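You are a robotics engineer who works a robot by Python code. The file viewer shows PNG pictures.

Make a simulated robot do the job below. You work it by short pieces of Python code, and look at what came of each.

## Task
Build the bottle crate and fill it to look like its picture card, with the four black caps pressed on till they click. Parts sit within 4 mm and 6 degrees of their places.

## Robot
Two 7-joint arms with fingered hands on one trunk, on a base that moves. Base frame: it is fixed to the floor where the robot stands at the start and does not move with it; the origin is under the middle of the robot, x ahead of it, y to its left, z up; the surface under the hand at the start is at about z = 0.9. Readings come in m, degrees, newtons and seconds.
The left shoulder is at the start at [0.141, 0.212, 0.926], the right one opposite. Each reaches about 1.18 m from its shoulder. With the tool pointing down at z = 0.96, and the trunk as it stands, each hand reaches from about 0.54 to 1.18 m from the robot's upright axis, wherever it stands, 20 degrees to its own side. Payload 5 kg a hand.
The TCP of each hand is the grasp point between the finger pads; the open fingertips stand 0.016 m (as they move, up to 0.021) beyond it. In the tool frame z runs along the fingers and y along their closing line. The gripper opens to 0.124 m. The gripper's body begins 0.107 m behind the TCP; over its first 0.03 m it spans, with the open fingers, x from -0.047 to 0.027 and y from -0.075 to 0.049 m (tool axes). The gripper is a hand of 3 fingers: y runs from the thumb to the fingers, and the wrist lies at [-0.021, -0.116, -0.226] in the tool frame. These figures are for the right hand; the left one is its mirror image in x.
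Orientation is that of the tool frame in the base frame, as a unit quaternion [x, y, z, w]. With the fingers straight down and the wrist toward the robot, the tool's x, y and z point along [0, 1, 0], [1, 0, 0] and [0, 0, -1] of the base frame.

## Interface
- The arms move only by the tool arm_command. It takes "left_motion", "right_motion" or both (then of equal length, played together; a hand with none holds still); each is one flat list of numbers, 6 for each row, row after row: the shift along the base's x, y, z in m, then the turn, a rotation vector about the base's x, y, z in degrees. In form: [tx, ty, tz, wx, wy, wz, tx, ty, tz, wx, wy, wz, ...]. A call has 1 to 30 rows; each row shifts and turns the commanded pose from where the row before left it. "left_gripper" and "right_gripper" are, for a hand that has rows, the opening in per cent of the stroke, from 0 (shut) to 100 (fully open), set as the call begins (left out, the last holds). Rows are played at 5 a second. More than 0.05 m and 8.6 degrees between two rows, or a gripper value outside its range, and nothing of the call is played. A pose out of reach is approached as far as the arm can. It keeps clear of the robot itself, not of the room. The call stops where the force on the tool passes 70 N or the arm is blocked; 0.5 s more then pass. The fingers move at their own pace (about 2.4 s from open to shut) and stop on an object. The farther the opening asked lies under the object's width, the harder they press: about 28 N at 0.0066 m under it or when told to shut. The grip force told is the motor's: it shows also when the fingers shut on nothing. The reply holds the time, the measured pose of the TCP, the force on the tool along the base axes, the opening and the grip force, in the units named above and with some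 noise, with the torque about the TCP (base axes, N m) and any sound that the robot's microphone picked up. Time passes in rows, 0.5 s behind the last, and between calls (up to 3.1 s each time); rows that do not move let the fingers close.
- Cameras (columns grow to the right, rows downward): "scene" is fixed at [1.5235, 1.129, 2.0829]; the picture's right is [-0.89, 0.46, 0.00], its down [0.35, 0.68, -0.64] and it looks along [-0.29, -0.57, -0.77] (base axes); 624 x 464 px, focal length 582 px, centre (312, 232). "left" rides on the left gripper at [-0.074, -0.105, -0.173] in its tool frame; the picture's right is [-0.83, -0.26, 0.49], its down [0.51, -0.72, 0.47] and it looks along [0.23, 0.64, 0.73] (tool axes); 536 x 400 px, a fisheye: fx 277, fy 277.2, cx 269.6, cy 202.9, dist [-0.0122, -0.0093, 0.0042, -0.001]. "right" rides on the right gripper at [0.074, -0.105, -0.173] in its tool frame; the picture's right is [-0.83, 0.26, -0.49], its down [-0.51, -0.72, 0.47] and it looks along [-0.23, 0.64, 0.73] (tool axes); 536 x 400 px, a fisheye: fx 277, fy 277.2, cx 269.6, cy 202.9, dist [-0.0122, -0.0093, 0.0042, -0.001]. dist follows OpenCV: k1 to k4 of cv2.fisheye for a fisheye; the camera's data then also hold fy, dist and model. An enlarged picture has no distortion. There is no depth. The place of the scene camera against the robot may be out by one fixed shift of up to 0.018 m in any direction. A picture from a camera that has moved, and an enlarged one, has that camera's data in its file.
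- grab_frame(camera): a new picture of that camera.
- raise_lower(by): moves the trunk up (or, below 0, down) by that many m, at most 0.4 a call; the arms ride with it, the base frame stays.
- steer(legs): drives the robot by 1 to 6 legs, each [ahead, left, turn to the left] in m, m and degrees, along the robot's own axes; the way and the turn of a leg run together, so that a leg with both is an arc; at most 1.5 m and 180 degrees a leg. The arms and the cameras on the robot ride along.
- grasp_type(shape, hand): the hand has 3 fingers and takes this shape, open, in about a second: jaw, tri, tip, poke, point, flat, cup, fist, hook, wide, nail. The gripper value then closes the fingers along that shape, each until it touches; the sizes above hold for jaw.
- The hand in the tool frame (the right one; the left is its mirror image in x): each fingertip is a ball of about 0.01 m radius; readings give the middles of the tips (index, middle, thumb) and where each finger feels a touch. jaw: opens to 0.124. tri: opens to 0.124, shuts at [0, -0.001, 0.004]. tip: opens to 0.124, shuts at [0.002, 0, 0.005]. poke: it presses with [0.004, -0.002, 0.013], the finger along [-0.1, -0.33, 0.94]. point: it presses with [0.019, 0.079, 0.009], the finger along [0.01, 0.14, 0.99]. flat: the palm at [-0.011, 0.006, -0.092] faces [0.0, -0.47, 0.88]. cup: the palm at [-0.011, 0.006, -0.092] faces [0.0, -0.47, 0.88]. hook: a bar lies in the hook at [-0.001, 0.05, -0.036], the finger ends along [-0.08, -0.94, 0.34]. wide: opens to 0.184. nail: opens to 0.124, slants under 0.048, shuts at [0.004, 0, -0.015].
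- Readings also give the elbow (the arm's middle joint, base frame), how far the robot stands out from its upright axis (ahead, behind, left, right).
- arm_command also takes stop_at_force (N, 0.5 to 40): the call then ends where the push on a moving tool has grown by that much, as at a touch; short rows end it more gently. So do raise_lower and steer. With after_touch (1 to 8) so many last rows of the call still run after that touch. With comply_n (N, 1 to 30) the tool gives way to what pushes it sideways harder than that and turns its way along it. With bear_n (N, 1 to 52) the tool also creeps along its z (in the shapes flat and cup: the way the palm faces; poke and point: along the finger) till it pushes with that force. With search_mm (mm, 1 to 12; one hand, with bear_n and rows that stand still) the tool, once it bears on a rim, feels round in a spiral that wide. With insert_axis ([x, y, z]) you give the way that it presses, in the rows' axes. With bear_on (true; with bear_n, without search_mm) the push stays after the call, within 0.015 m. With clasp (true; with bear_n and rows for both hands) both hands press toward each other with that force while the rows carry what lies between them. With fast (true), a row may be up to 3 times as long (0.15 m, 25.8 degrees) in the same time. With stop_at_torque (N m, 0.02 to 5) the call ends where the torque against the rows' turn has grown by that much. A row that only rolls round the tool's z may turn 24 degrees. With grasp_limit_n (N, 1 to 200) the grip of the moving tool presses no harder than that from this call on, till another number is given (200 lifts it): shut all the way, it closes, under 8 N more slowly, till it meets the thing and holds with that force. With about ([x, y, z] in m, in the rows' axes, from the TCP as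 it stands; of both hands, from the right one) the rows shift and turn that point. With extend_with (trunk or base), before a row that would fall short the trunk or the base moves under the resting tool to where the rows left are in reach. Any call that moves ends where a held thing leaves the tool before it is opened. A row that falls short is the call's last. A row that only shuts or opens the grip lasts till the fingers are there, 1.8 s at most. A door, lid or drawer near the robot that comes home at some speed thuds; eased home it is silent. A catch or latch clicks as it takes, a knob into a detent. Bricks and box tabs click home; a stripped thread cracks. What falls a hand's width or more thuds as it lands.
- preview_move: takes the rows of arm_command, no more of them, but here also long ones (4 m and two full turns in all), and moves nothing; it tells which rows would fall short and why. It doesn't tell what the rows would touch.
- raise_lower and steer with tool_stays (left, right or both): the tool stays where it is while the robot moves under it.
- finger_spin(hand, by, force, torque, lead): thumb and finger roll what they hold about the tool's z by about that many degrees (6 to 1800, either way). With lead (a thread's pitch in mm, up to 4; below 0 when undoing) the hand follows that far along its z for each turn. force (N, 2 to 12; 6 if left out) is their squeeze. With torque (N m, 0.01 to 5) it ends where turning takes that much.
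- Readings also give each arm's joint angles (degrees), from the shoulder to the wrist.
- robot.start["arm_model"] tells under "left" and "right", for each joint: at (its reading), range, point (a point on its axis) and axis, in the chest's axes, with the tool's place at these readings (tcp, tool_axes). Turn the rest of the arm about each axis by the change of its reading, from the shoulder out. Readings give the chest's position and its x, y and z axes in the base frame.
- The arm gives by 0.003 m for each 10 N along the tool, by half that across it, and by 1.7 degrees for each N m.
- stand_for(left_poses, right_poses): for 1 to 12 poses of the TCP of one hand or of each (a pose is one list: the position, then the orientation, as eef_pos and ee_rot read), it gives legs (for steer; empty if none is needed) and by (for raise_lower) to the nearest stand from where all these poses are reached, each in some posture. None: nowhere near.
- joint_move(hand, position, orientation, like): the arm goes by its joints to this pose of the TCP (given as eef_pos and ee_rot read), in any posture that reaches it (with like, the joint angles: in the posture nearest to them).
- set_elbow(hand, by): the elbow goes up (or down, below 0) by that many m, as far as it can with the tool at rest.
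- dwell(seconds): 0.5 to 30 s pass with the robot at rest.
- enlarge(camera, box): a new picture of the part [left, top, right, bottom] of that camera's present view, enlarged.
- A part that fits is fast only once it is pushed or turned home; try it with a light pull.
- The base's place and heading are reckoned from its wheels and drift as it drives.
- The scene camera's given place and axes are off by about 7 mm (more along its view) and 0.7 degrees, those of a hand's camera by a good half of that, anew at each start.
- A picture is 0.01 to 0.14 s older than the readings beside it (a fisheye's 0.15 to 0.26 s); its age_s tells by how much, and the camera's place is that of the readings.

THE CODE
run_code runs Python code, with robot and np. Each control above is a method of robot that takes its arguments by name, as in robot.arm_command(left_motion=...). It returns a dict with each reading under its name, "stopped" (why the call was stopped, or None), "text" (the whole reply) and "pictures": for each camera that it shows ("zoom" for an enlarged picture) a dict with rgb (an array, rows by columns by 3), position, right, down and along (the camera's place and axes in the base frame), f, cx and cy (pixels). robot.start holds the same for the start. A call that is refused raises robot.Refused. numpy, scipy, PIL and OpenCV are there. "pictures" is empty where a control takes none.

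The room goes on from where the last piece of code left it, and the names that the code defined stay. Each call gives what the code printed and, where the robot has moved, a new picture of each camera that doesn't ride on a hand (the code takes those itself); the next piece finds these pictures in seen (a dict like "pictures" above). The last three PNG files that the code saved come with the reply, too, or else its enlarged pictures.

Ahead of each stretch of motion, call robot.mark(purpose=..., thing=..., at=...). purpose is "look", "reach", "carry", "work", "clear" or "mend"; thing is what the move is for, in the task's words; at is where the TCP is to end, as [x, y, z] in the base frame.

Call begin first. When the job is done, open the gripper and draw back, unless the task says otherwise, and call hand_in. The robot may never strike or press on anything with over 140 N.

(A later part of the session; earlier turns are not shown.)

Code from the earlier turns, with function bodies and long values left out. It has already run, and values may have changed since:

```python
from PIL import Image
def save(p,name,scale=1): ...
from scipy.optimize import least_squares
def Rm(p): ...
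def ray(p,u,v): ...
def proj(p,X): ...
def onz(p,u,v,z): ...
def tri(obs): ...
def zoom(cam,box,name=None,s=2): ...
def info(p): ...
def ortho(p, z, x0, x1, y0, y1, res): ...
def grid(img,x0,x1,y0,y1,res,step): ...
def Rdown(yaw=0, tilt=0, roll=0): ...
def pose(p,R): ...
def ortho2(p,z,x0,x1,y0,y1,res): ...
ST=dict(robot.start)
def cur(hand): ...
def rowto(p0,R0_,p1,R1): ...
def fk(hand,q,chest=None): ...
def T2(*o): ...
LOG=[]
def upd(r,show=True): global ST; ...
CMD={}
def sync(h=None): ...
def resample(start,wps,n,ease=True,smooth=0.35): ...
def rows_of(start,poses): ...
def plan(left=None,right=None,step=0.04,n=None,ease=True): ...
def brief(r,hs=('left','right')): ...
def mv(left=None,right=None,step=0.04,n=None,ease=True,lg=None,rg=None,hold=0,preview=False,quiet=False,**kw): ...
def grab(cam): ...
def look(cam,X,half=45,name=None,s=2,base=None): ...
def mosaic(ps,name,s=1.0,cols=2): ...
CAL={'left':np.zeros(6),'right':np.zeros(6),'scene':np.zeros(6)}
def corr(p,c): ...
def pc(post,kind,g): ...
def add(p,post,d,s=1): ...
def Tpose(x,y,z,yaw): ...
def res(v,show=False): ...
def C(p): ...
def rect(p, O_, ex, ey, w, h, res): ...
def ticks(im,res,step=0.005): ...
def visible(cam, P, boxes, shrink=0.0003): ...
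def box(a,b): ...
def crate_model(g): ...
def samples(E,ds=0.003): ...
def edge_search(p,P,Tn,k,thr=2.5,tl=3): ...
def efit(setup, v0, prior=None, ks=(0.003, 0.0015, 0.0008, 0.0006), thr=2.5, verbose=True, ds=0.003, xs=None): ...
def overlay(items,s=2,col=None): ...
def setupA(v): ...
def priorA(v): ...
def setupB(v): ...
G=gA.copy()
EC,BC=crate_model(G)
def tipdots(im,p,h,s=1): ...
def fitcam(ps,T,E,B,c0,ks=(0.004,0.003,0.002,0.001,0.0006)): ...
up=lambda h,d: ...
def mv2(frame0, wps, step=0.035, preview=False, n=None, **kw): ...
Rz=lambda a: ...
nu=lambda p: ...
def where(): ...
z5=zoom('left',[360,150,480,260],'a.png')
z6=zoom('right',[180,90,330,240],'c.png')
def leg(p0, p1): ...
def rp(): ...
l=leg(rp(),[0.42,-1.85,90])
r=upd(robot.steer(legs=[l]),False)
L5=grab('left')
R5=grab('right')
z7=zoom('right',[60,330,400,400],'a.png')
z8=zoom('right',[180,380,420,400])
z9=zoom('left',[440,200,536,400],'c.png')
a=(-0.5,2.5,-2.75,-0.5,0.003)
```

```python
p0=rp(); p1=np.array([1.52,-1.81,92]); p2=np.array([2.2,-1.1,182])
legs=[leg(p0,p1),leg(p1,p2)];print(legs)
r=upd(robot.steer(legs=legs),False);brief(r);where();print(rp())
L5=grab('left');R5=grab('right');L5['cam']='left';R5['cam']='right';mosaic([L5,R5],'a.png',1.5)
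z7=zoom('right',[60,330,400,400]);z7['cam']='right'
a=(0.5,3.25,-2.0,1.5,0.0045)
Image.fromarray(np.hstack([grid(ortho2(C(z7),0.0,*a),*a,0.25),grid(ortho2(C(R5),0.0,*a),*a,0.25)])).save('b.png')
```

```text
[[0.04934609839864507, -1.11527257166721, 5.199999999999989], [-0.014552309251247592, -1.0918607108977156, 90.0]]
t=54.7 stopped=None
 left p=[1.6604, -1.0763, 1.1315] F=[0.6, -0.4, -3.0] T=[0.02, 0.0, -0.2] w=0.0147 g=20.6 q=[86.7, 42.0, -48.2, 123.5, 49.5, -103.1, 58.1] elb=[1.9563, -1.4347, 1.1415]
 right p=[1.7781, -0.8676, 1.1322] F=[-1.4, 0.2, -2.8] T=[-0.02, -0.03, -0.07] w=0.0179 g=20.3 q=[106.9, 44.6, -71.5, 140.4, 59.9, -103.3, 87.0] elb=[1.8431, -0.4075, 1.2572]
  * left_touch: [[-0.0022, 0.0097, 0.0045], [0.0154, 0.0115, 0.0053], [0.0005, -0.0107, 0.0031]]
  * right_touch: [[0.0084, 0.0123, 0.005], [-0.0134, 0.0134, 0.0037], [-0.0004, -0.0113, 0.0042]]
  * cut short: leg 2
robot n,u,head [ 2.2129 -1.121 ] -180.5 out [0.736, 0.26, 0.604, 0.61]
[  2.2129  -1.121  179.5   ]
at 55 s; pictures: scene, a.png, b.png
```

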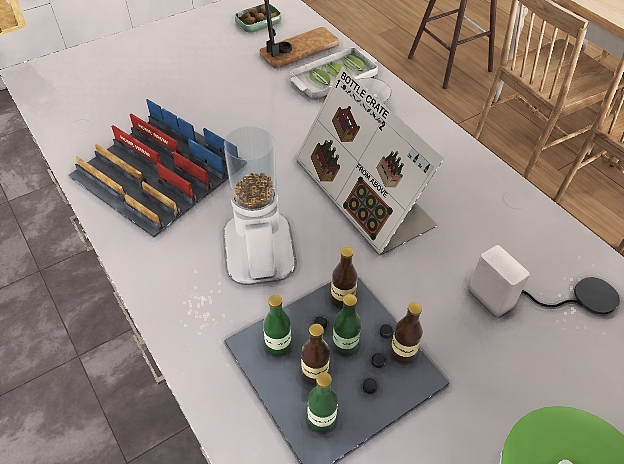

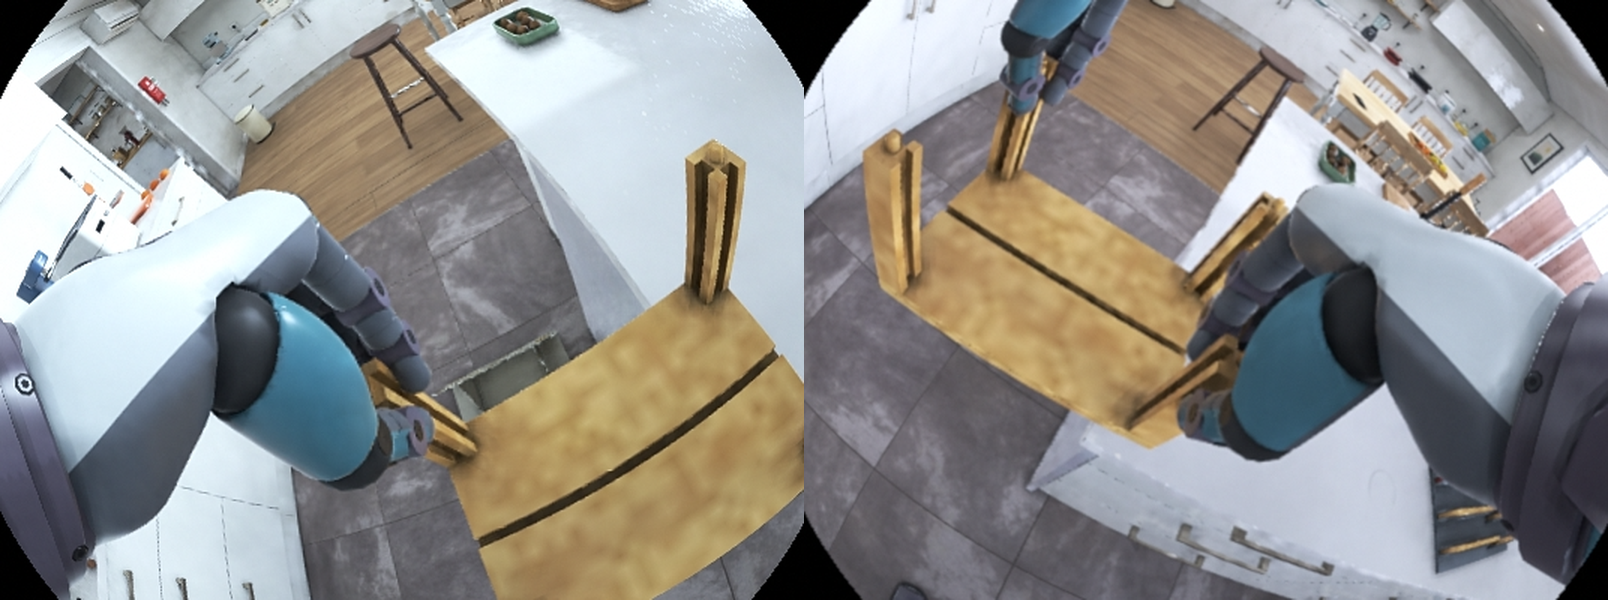

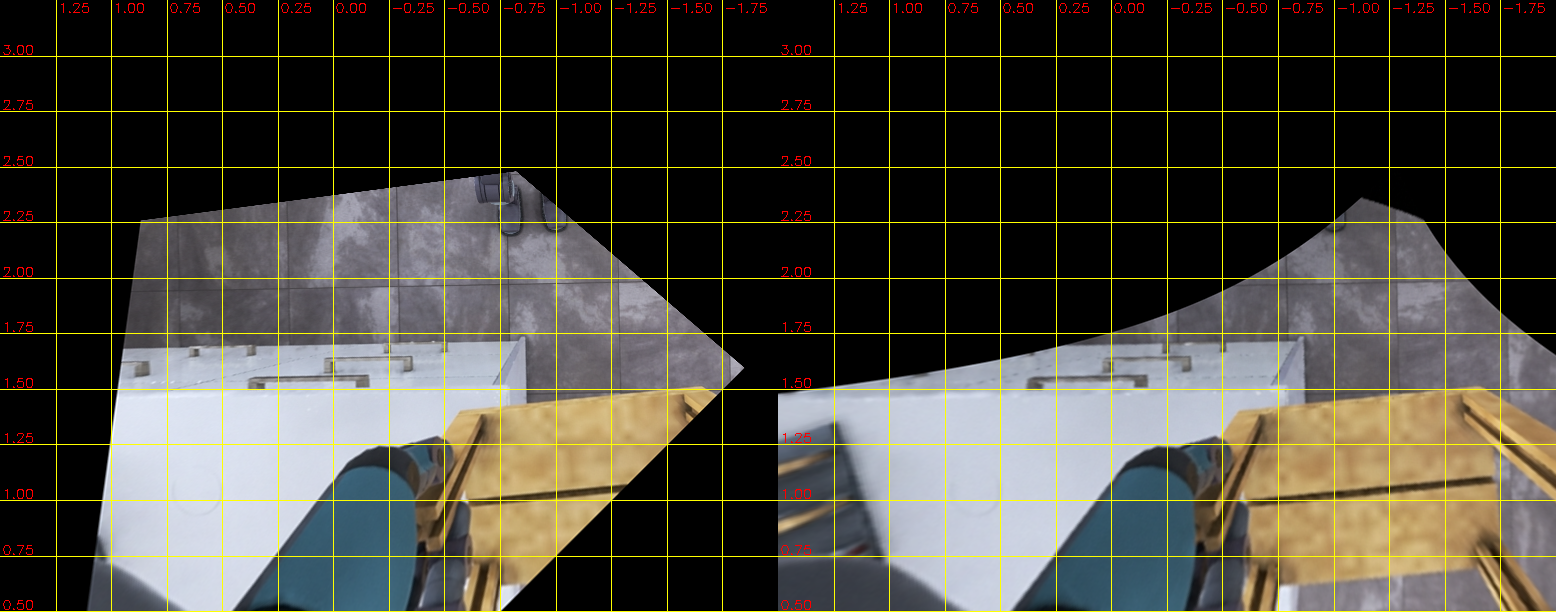

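```python
p0=np.array([2.13,-1.04,184.35]); l=leg(p0,[2.11,0.10,181]); print(l)
r=upd(robot.steer(legs=[l]),False);brief(r);print(ST['robot x, y, heading'])
L5=grab('left');R5=grab('right');L5['cam']='left';R5['cam']='right';mosaic([L5,R5],'a.png',1.5)
```

```text
[-0.03323100862929805, -1.1398535468869948, -3.3499999999999943]
t=64.6 stopped=None
 left p=[1.6127, 0.1118, 1.1336] F=[1.2, -0.2, -2.8] T=[0.0, 0.0, -0.2] w=0.0147 g=20.0 q=[86.6, 42.1, -48.1, 123.5, 49.7, -102.9, 57.8] elb=[1.8769, -0.2718, 1.142]
 right p=[1.7464, 0.3099, 1.132] F=[-1.0, -0.1, -3.0] T=[0.01, -0.05, -0.06] w=0.0179 g=19.8 q=[106.9, 44.6, -71.4, 140.5, 59.9, -103.3, 87.0] elb=[1.851, 0.7633, 1.2578]
  * left_touch: [[-0.0025, 0.0091, 0.0063], [0.0164, 0.0115, 0.0046], [0.0005, -0.0112, 0.0012]]
  * right_touch: [[0.0086, 0.0131, 0.005], [-0.0134, 0.0132, 0.0035], [0.0004, -0.0116, 0.0037]]
[2.2812, 0.2433, -179.7]
at 65 s; pictures: scene, a.png
```

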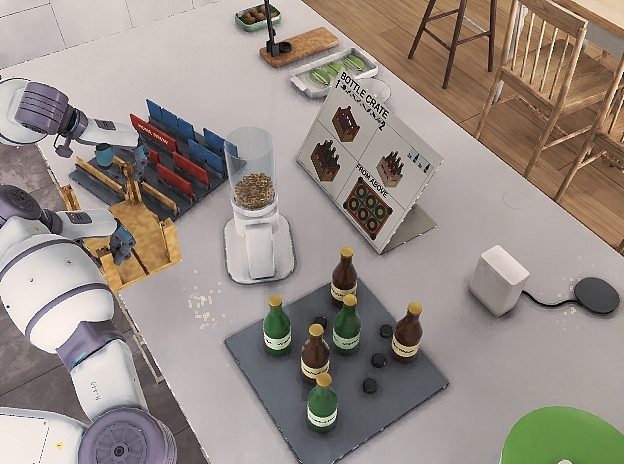

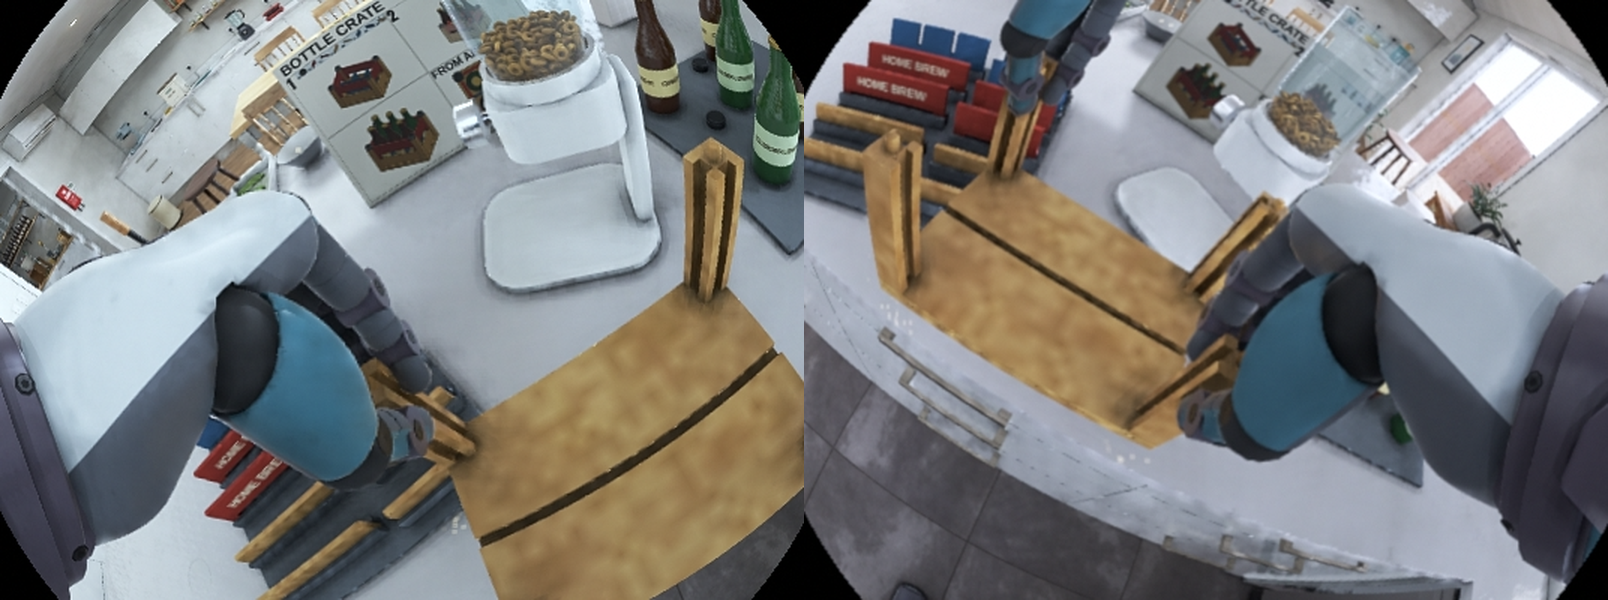

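```python
L5=grab('left');R5=grab('right');L5['cam']='left';R5['cam']='right'
a=(1.1,1.95,-0.45,0.85,0.0013)
Image.fromarray(np.vstack([grid(ortho2(C(L5),0.9,*a),*a,0.1),grid(ortho2(C(R5),0.9,*a),*a,0.1)])).save('a.png')
ZL5=zoom('left',[400,0,536,180],'b.png');ZL5['cam']='left'
ZR5=zoom('right',[0,0,200,160],'c.png');ZR5['cam']='right'
```

```text
at 65 s; pictures: a.png, b.png, c.png
```

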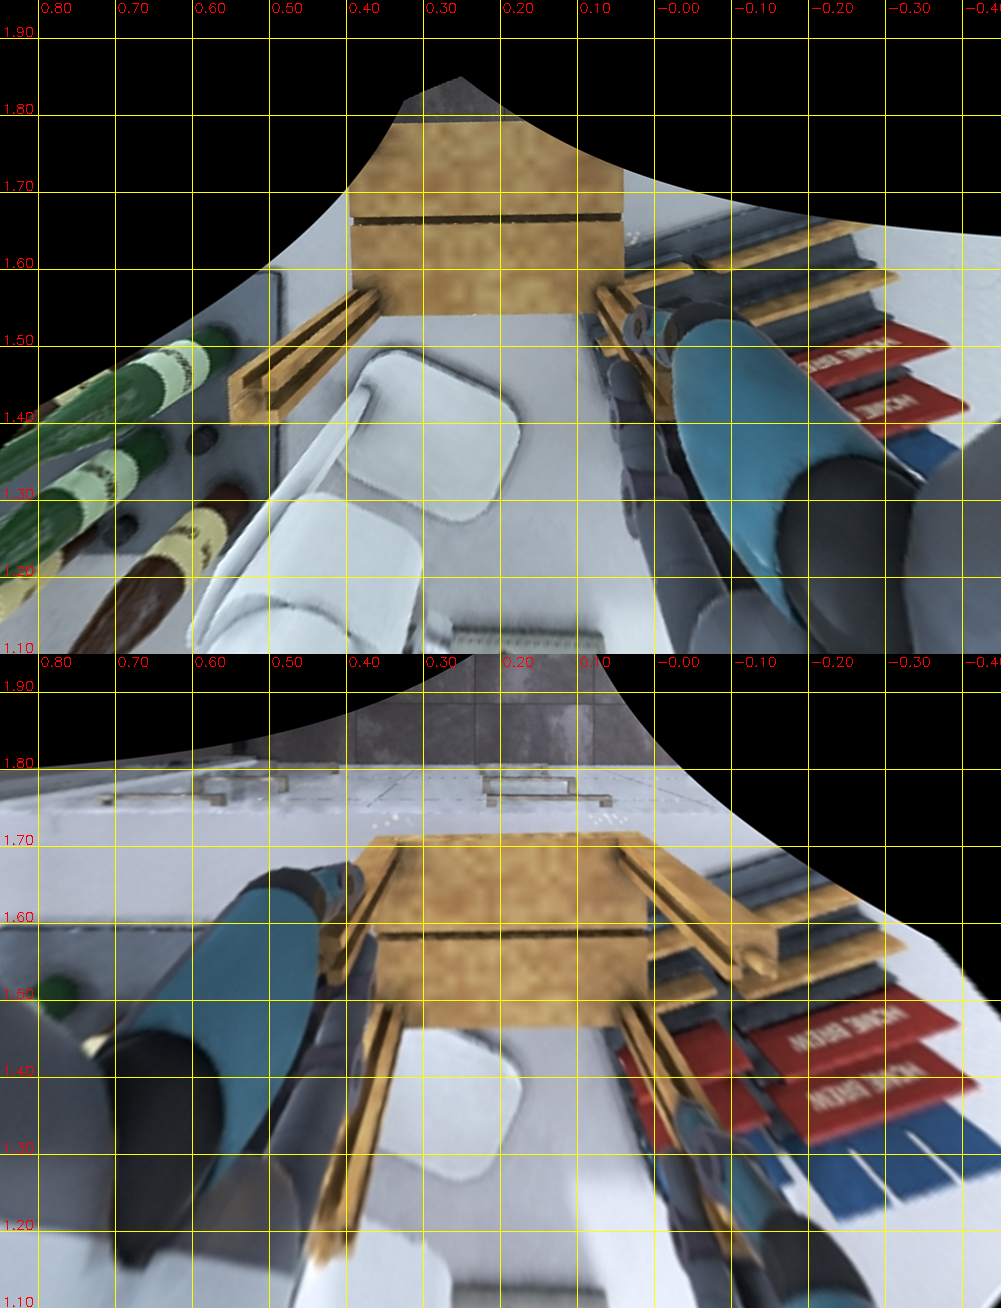

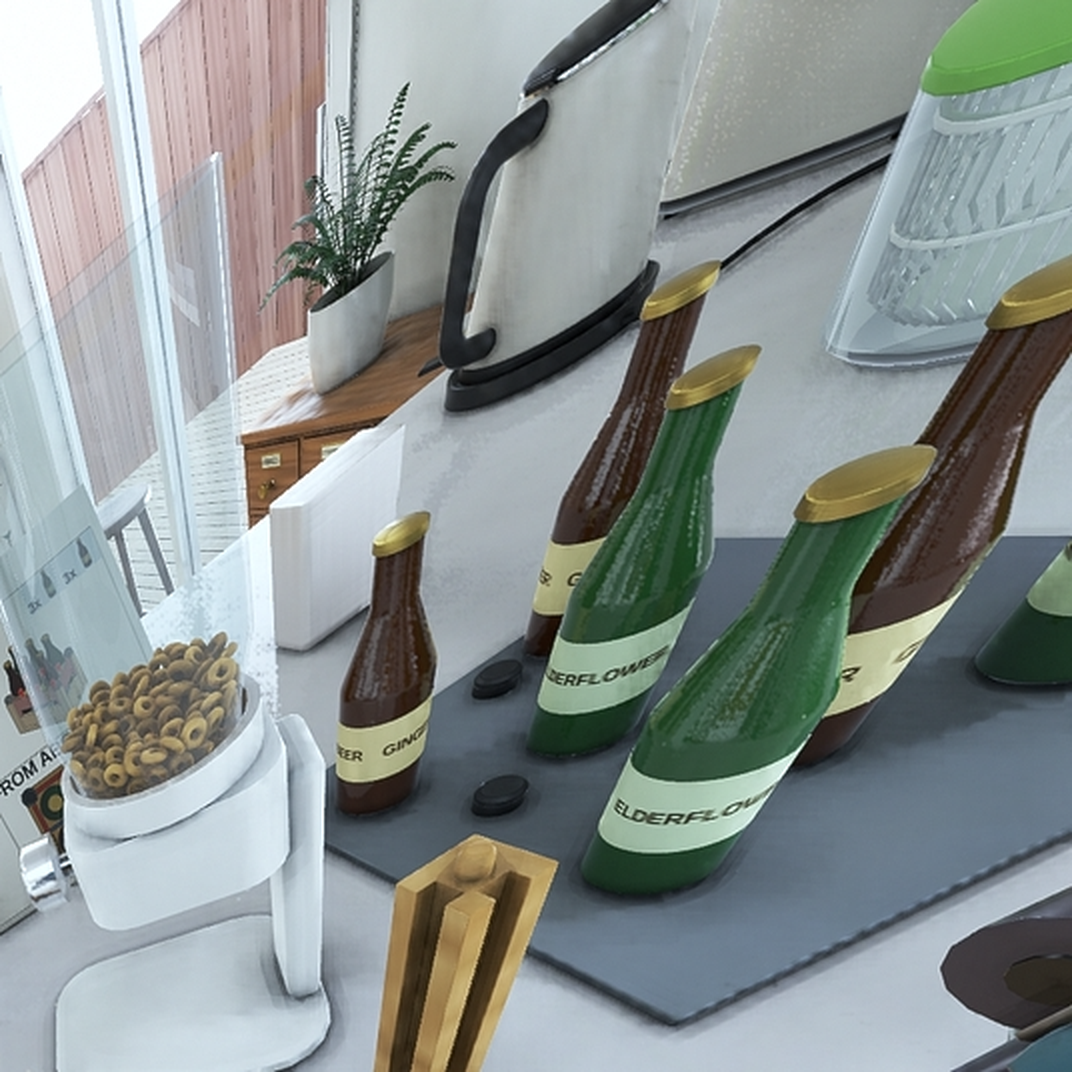

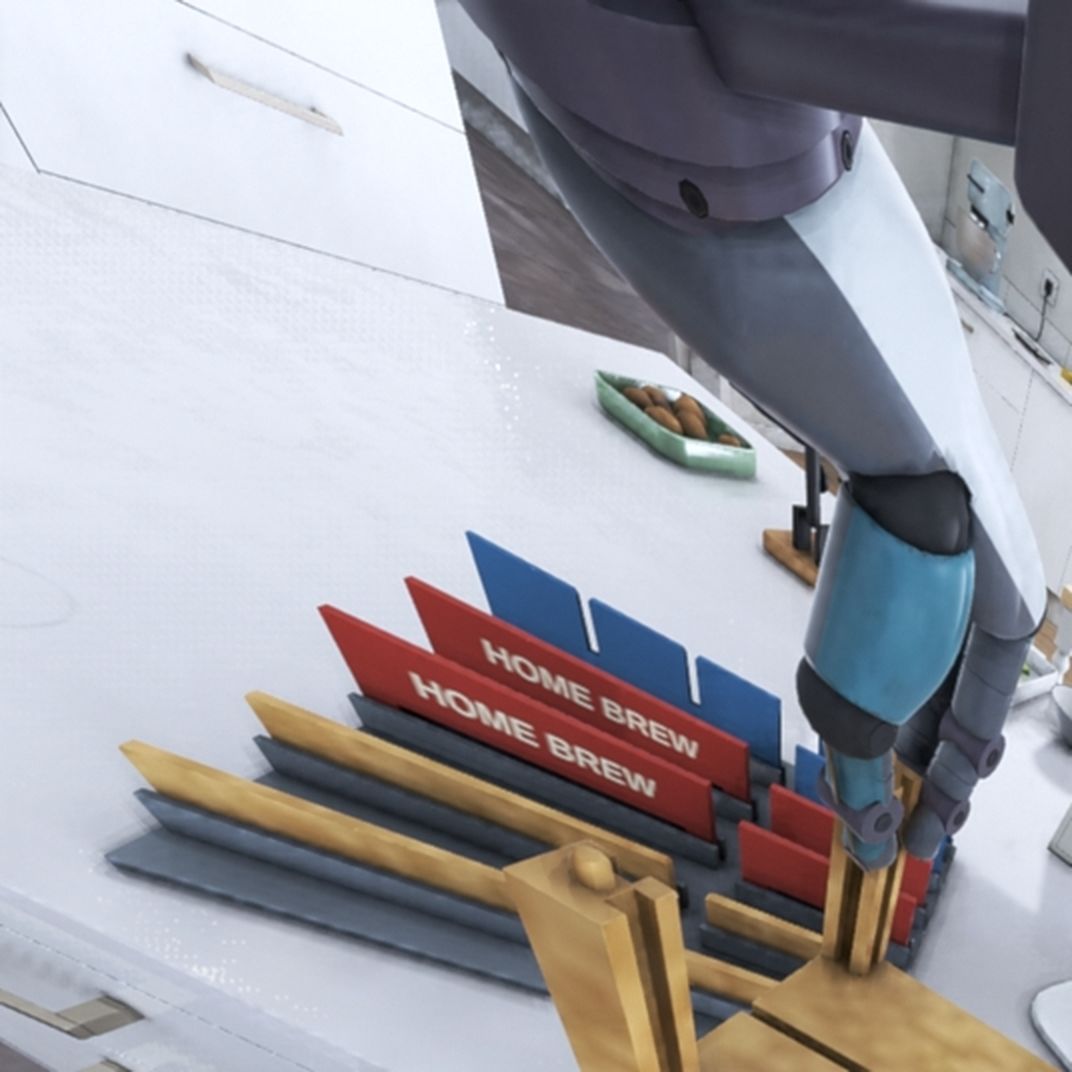

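```python
def camT(h):
    p=grab(h); return p
sync()
f0=((CMD['left'][0]+CMD['right'][0])/2,Rz(0)); print(f0[0])
wp=[(np.array([1.642,0.285,1.09]),Rz(0)),(np.array([1.638,0.29,1.05]),Rz(0)),(np.array([1.638,0.29,1.014]),Rz(0))]
mv2(f0,wp,preview=True)
robot.mark(purpose='carry',thing='crate base',at=[1.638,0.29,1.0])
r=mv2(f0,wp,step=0.025)
r=mv(left=up('left',[0,0,-0.016]),right=up('right',[0,0,-0.016]),n=5,ease=False,stop_at_force=2.5)
```

```text
[1.6795 0.2109 1.1328]
every row is in reach
left fingertips at the last pose, as now bent (base frame): [[1.561, 0.198, 1.01], [1.553, 0.174, 1.008], [1.587, 0.189, 1.011]]
right fingertips at the last pose, as now bent (base frame): [[1.687, 0.38, 1.009], [1.686, 0.404, 1.009], [1.725, 0.389, 1.011]]
t=66.6 stopped=None
 left p=[1.5707, 0.1894, 1.0123] F=[2.8, 1.9, -1.2] T=[0.09, -0.03, -0.21] w=0.0147 g=20.0 q=[81.1, 34.1, -57.8, 115.7, 36.6, -95.1, 60.5] elb=[1.8612, -0.2141, 1.0817]
 right p=[1.7051, 0.3911, 1.0145] F=[-3.6, -0.9, -2.4] T=[0.01, 0.0, -0.03] w=0.0178 g=19.7 q=[94.6, 57.7, -77.4, 137.7, 44.8, -86.9, 77.6] elb=[1.9425, 0.84, 1.2032]
  * left_touch: [[-0.002, 0.0094, 0.0071], [0.0166, 0.0116, 0.0045], [-0.0007, -0.0106, 0.0037]]
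  * right_touch: [[0.0091, 0.0136, 0.0053], [-0.0133, 0.013, 0.0039], [0.0009, -0.0114, 0.004]]
  * left joints allow a turn about the tool's z of: [230.0, -100.0]
  * right joints allow a turn about the tool's z of: [80.0, -220.0]
t=68.1 stopped=stopped in row 5 (left hand): the force on the tool changed by as much as was asked; the commanded pose now lies on the row's line, as far along as the tool got
 left p=[1.5703, 0.19, 1.0045] F=[0.7, 0.6, -2.2] T=[0.04, 0.0, -0.17] w=0.0154 g=19.8 q=[80.4, 34.1, -58.1, 115.5, 35.8, -94.5, 60.5] elb=[1.8642, -0.2139, 1.0793]
 right p=[1.7053, 0.3891, 1.0057] F=[-1.5, 0.5, -2.9] T=[-0.01, 0.02, -0.02] w=0.0179 g=20.0 q=[93.6, 57.6, -77.7, 137.6, 43.5, -86.6, 77.8] elb=[1.9412, 0.8399, 1.1998]
  * left_touch: [[-0.0024, 0.0085, 0.0054], [0.0139, 0.012, 0.0043], [0.0, -0.0108, 0.0028]]
  * right_touch: [[0.0087, 0.0129, 0.0046], [-0.0128, 0.0128, 0.0034], [0.0011, -0.0112, 0.0042]]
  * left joints allow a turn about the tool's z of: [230.0, -100.0]
  * right joints allow a turn about the tool's z of: [80.0, -220.0]
  * stopped in row 5 (left hand): the force on the tool changed by as much as was asked; the commanded pose now lies on the row's line, as far along as the tool got
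at 68 s; pictures: scene
```

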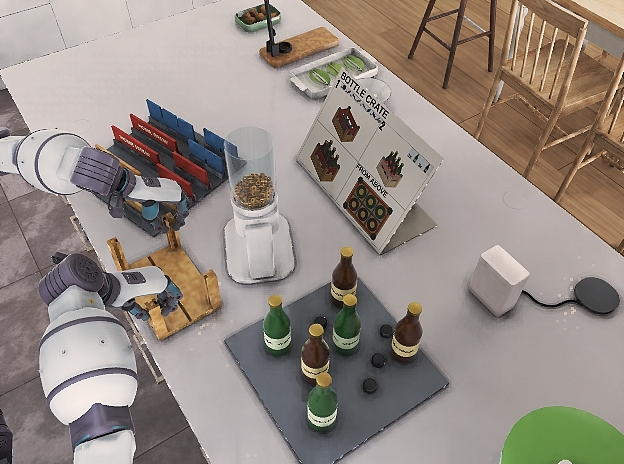

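```python
r=mv(left=up('left',[0,0,-0.0025]),right=up('right',[0,0,-0.003]),n=1)
robot.mark(purpose='clear',thing='crate base',at=[1.57,0.19,1.08])
r=upd(robot.arm_command(left_motion=[0.0]*6,right_motion=[0.0]*6,left_gripper=42,right_gripper=42),False);brief(r)
```

```text
t=68.7 stopped=None
 left p=[1.5705, 0.1901, 1.0039] F=[2.6, 0.3, 1.2] T=[0.0, 0.01, -0.19] w=0.0155 g=20.1 q=[80.3, 34.1, -58.1, 115.5, 35.7, -94.5, 60.5] elb=[1.8642, -0.2139, 1.0793]
 right p=[1.7058, 0.3896, 1.0034] F=[-0.6, 0.0, -1.3] T=[0.04, 0.07, -0.09] w=0.0179 g=20.2 q=[93.4, 57.6, -77.8, 137.5, 43.2, -86.5, 77.8] elb=[1.943, 0.8406, 1.1972]
  * left_touch: [[-0.0018, 0.0087, 0.0058], [0.0136, 0.012, 0.0046], [-0.0001, -0.0106, 0.0017]]
  * right_touch: [[0.0094, 0.0118, 0.0044], [-0.0124, 0.0126, 0.0036], [0.0012, -0.0107, 0.0037]]
  * left joints allow a turn about the tool's z of: [230.0, -100.0]
  * right joints allow a turn about the tool's z of: [80.0, -220.0]
t=70.7 stopped=None
 left p=[1.5703, 0.1898, 1.0038] F=[0.1, 0.2, -0.7] T=[0.02, 0.0, -0.04] w=0.0519 g=0.0 q=[80.3, 34.1, -58.1, 115.5, 35.7, -94.5, 60.5] elb=[1.8634, -0.2143, 1.0818]
 right p=[1.7043, 0.3896, 1.0023] F=[-0.1, 0.4, 0.5] T=[-0.02, 0.0, 0.02] w=0.0508 g=0.0 q=[93.4, 57.6, -77.8, 137.5, 43.2, -86.3, 77.7] elb=[1.9458, 0.8395, 1.1977]
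  * left_mean force: [0.64, 0.23, -0.25]
  * right_mean force: [0.04, 0.01, -0.65]
  * left joints allow a turn about the tool's z of: [230.0, -100.0]
  * right joints allow a turn about the tool's z of: [80.0, -220.0]
at 71 s; pictures: scene
```

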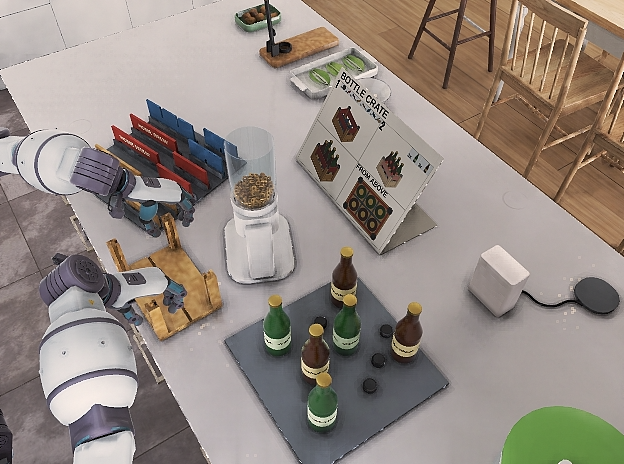

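```python
def Z(cam,box):
    p=zoom(cam,box); p['cam']=cam; return p
V6={'Lall':Z('left',[260,60,536,400]),'Rall':Z('right',[30,20,290,300]),'LFR':look('left',[1.57,0.40,0.98],55),'RNL':look('right',[1.71,0.19,0.98],55),'RFL':look('right',[1.57,0.19,0.98],55)}
sync()
pl=CMD['left'][0]; pr=CMD['right'][0]
wl=[(pl+[0,0,0.065],CMD['left'][1]),(np.array([1.60,0.08,1.10]),Rdown(186)),(np.array([1.665,-0.16,1.07]),Rdown(196.5))]
wr=[(pr+[0,0,0.075],CMD['right'][1]),(np.array([1.76,0.52,1.10]),Rdown(195)),(np.array([1.79,0.62,1.08]),Rdown(205))]
mv(left=wl,right=wr,preview=True,step=0.03)
robot.mark(purpose='reach',thing='long wooden slat',at=[1.646,-0.166,0.945])
r=mv(left=wl,right=wr,step=0.03)
```

```text
preview n=16: every row is in reach
left fingertips at the last pose, as now bent (base frame): [[1.629, -0.163, 1.063], [1.636, -0.186, 1.063], [1.701, -0.15, 1.064]]
right fingertips at the last pose, as now bent (base frame): [[1.763, 0.596, 1.075], [1.752, 0.619, 1.075], [1.825, 0.635, 1.077]]
t=74.4 stopped=None
 left p=[1.6664, -0.1599, 1.0679] F=[0.6, 0.6, 0.2] T=[0.03, 0.01, -0.03] w=0.0523 g=0.1 q=[65.3, 77.0, -36.8, 127.4, 54.3, -82.0, 60.2] elb=[2.114, -0.4305, 1.2121]
 right p=[1.793, 0.6201, 1.0808] F=[0.0, 0.0, 0.7] T=[0.03, 0.03, 0.02] w=0.0513 g=0.0 q=[96.8, 99.9, -72.5, 137.2, 83.2, -53.3, 16.6] elb=[2.2604, 0.9317, 1.3082]
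  * left joints allow a turn about the tool's z of: [230.0, -110.0]
  * right joints allow a turn about the tool's z of: [30.0, -200.0]
at 74 s; pictures: scene, 147_zoom.png, 149_zoom.png, 151_zoom.png
```

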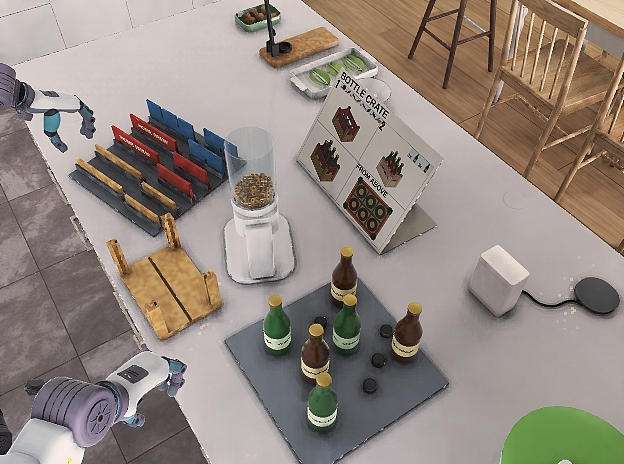

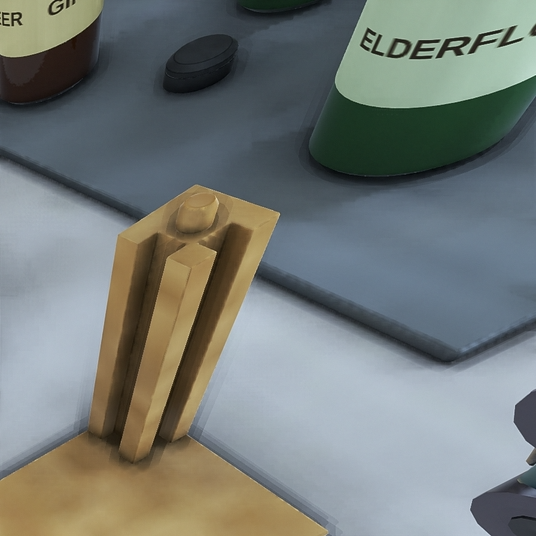

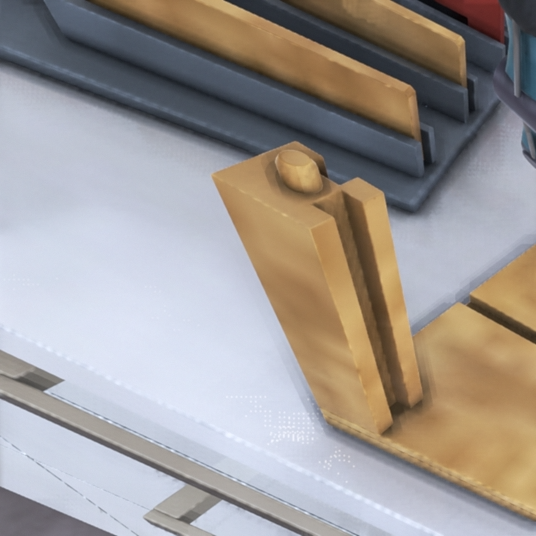

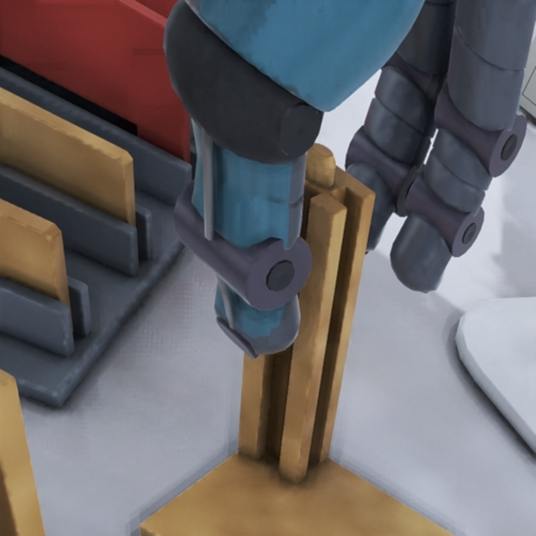

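```python
L7=grab('left');R7=grab('right');L7['cam']='left';R7['cam']='right'
V7={'Sc':Z('scene',[95,205,235,345]),'Sr':Z('scene',[60,85,250,245])}
V7['Rc']=look('right',[1.638,0.29,0.96],85,base=R7)
V7['Lr']=Z('left',[250,90,460,330])
mosaic([L7,R7],'a.png',1.5)
mosaic([V7['Sc'],V7['Rc']],'b.png',1.3)
save(V7['Lr'],'c.png',2)
```

```text
at 74 s; pictures: a.png, b.png, c.png
```

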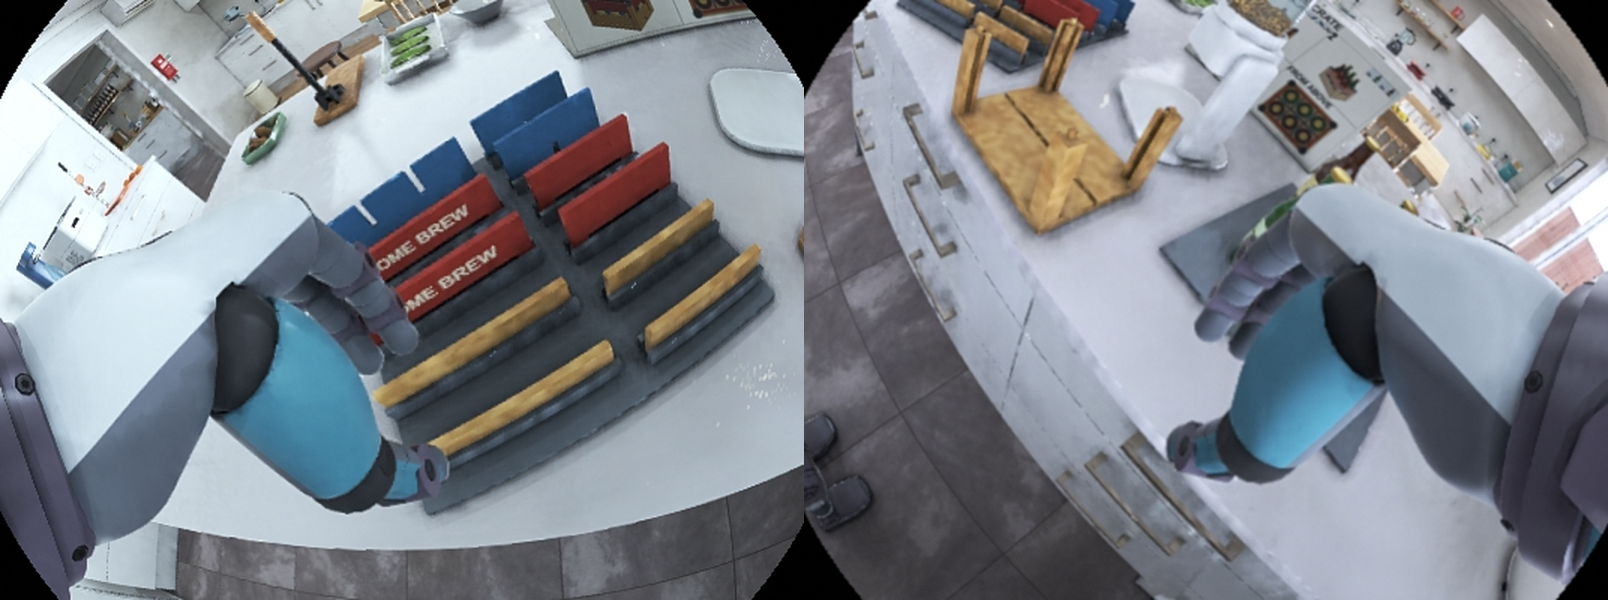

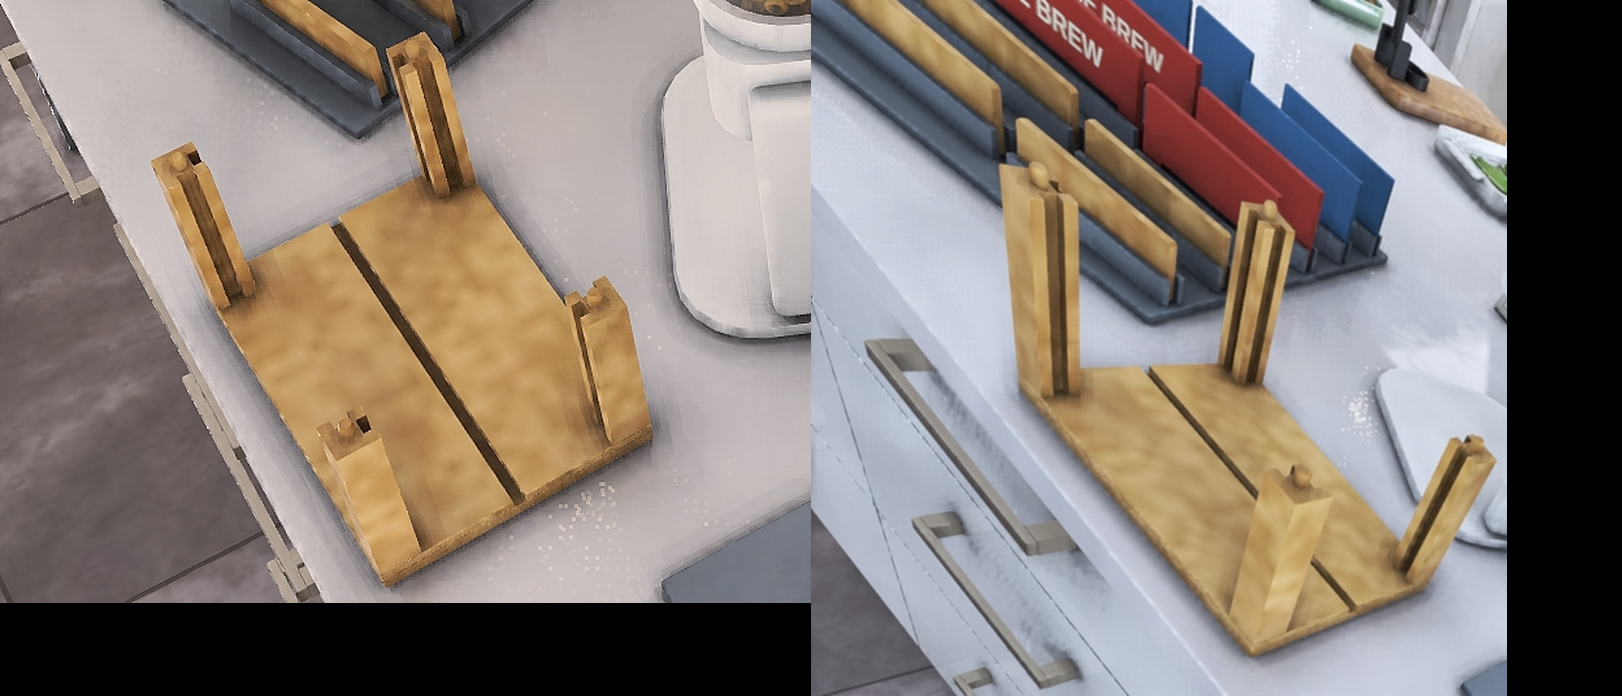

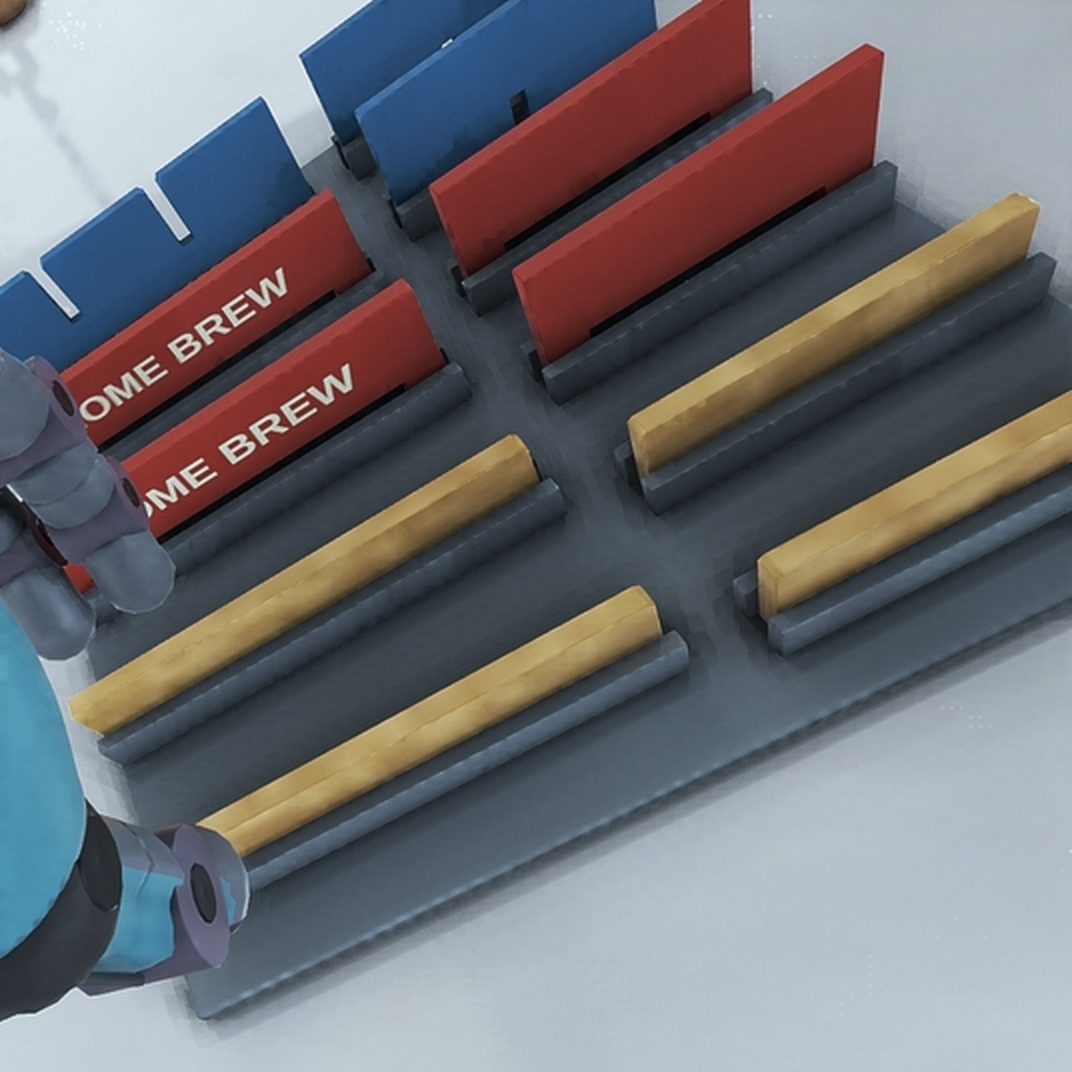

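```python
def toO(p):
    if p.get('inO'): return p
    q=dict(p); R=Rz(-5.8); q['position']=R.apply(p['position'])+[0.163,0.176,0]
    for k in('right','down','along'): q[k]=R.apply(p[k])
    q['inO']=True; return q
def corr2(p,c): return corr(toO(p) if p['cam']=='scene' else p,c)
def C(p): return corr2(p,CAL[p['cam']])
TCv=np.array([1.638,0.289,0.899,180.5])
pts={'NLo':(151,160),'FLo':(424,32),'FRo':(629,309),'NRo':(337,462),'NRb':(390,585),'FRb':(652,442)}
def f(c):
    q=corr2(V7['Sc'],c); t,R=Tpose(*TCv)
    return np.r_[np.concatenate([proj(q,t+R.apply(pc(k[:2],k[2],G)))[0]-np.array(uv)/1.3 for k,uv in pts.items()]),c[:3]/0.02,c[3:]/0.01]
s=least_squares(f,np.zeros(6));print(s.x,s.fun.round(1)); CAL['scene']=s.x.copy()
mosaic([overlay([(C(p),Tpose(*TCv),EC,BC,[],1)],1) for p in [V7['Sc'],V7['Rc'],V6['Lall'],V6['Rall'],V6['LFR'],V6['RNL']]],'a.png',1,3)
```

```text
[-0.0256  0.0043 -0.0071 -0.0053  0.0262  0.0161] [ 0.8  1.2  2.1  0.6 -0.4 -0.5  0.   0.9 -4.   1.5  1.7 -3.8 -1.3  0.2 -0.4 -0.5  2.6  1.6]
at 74 s; pictures: a.png
```

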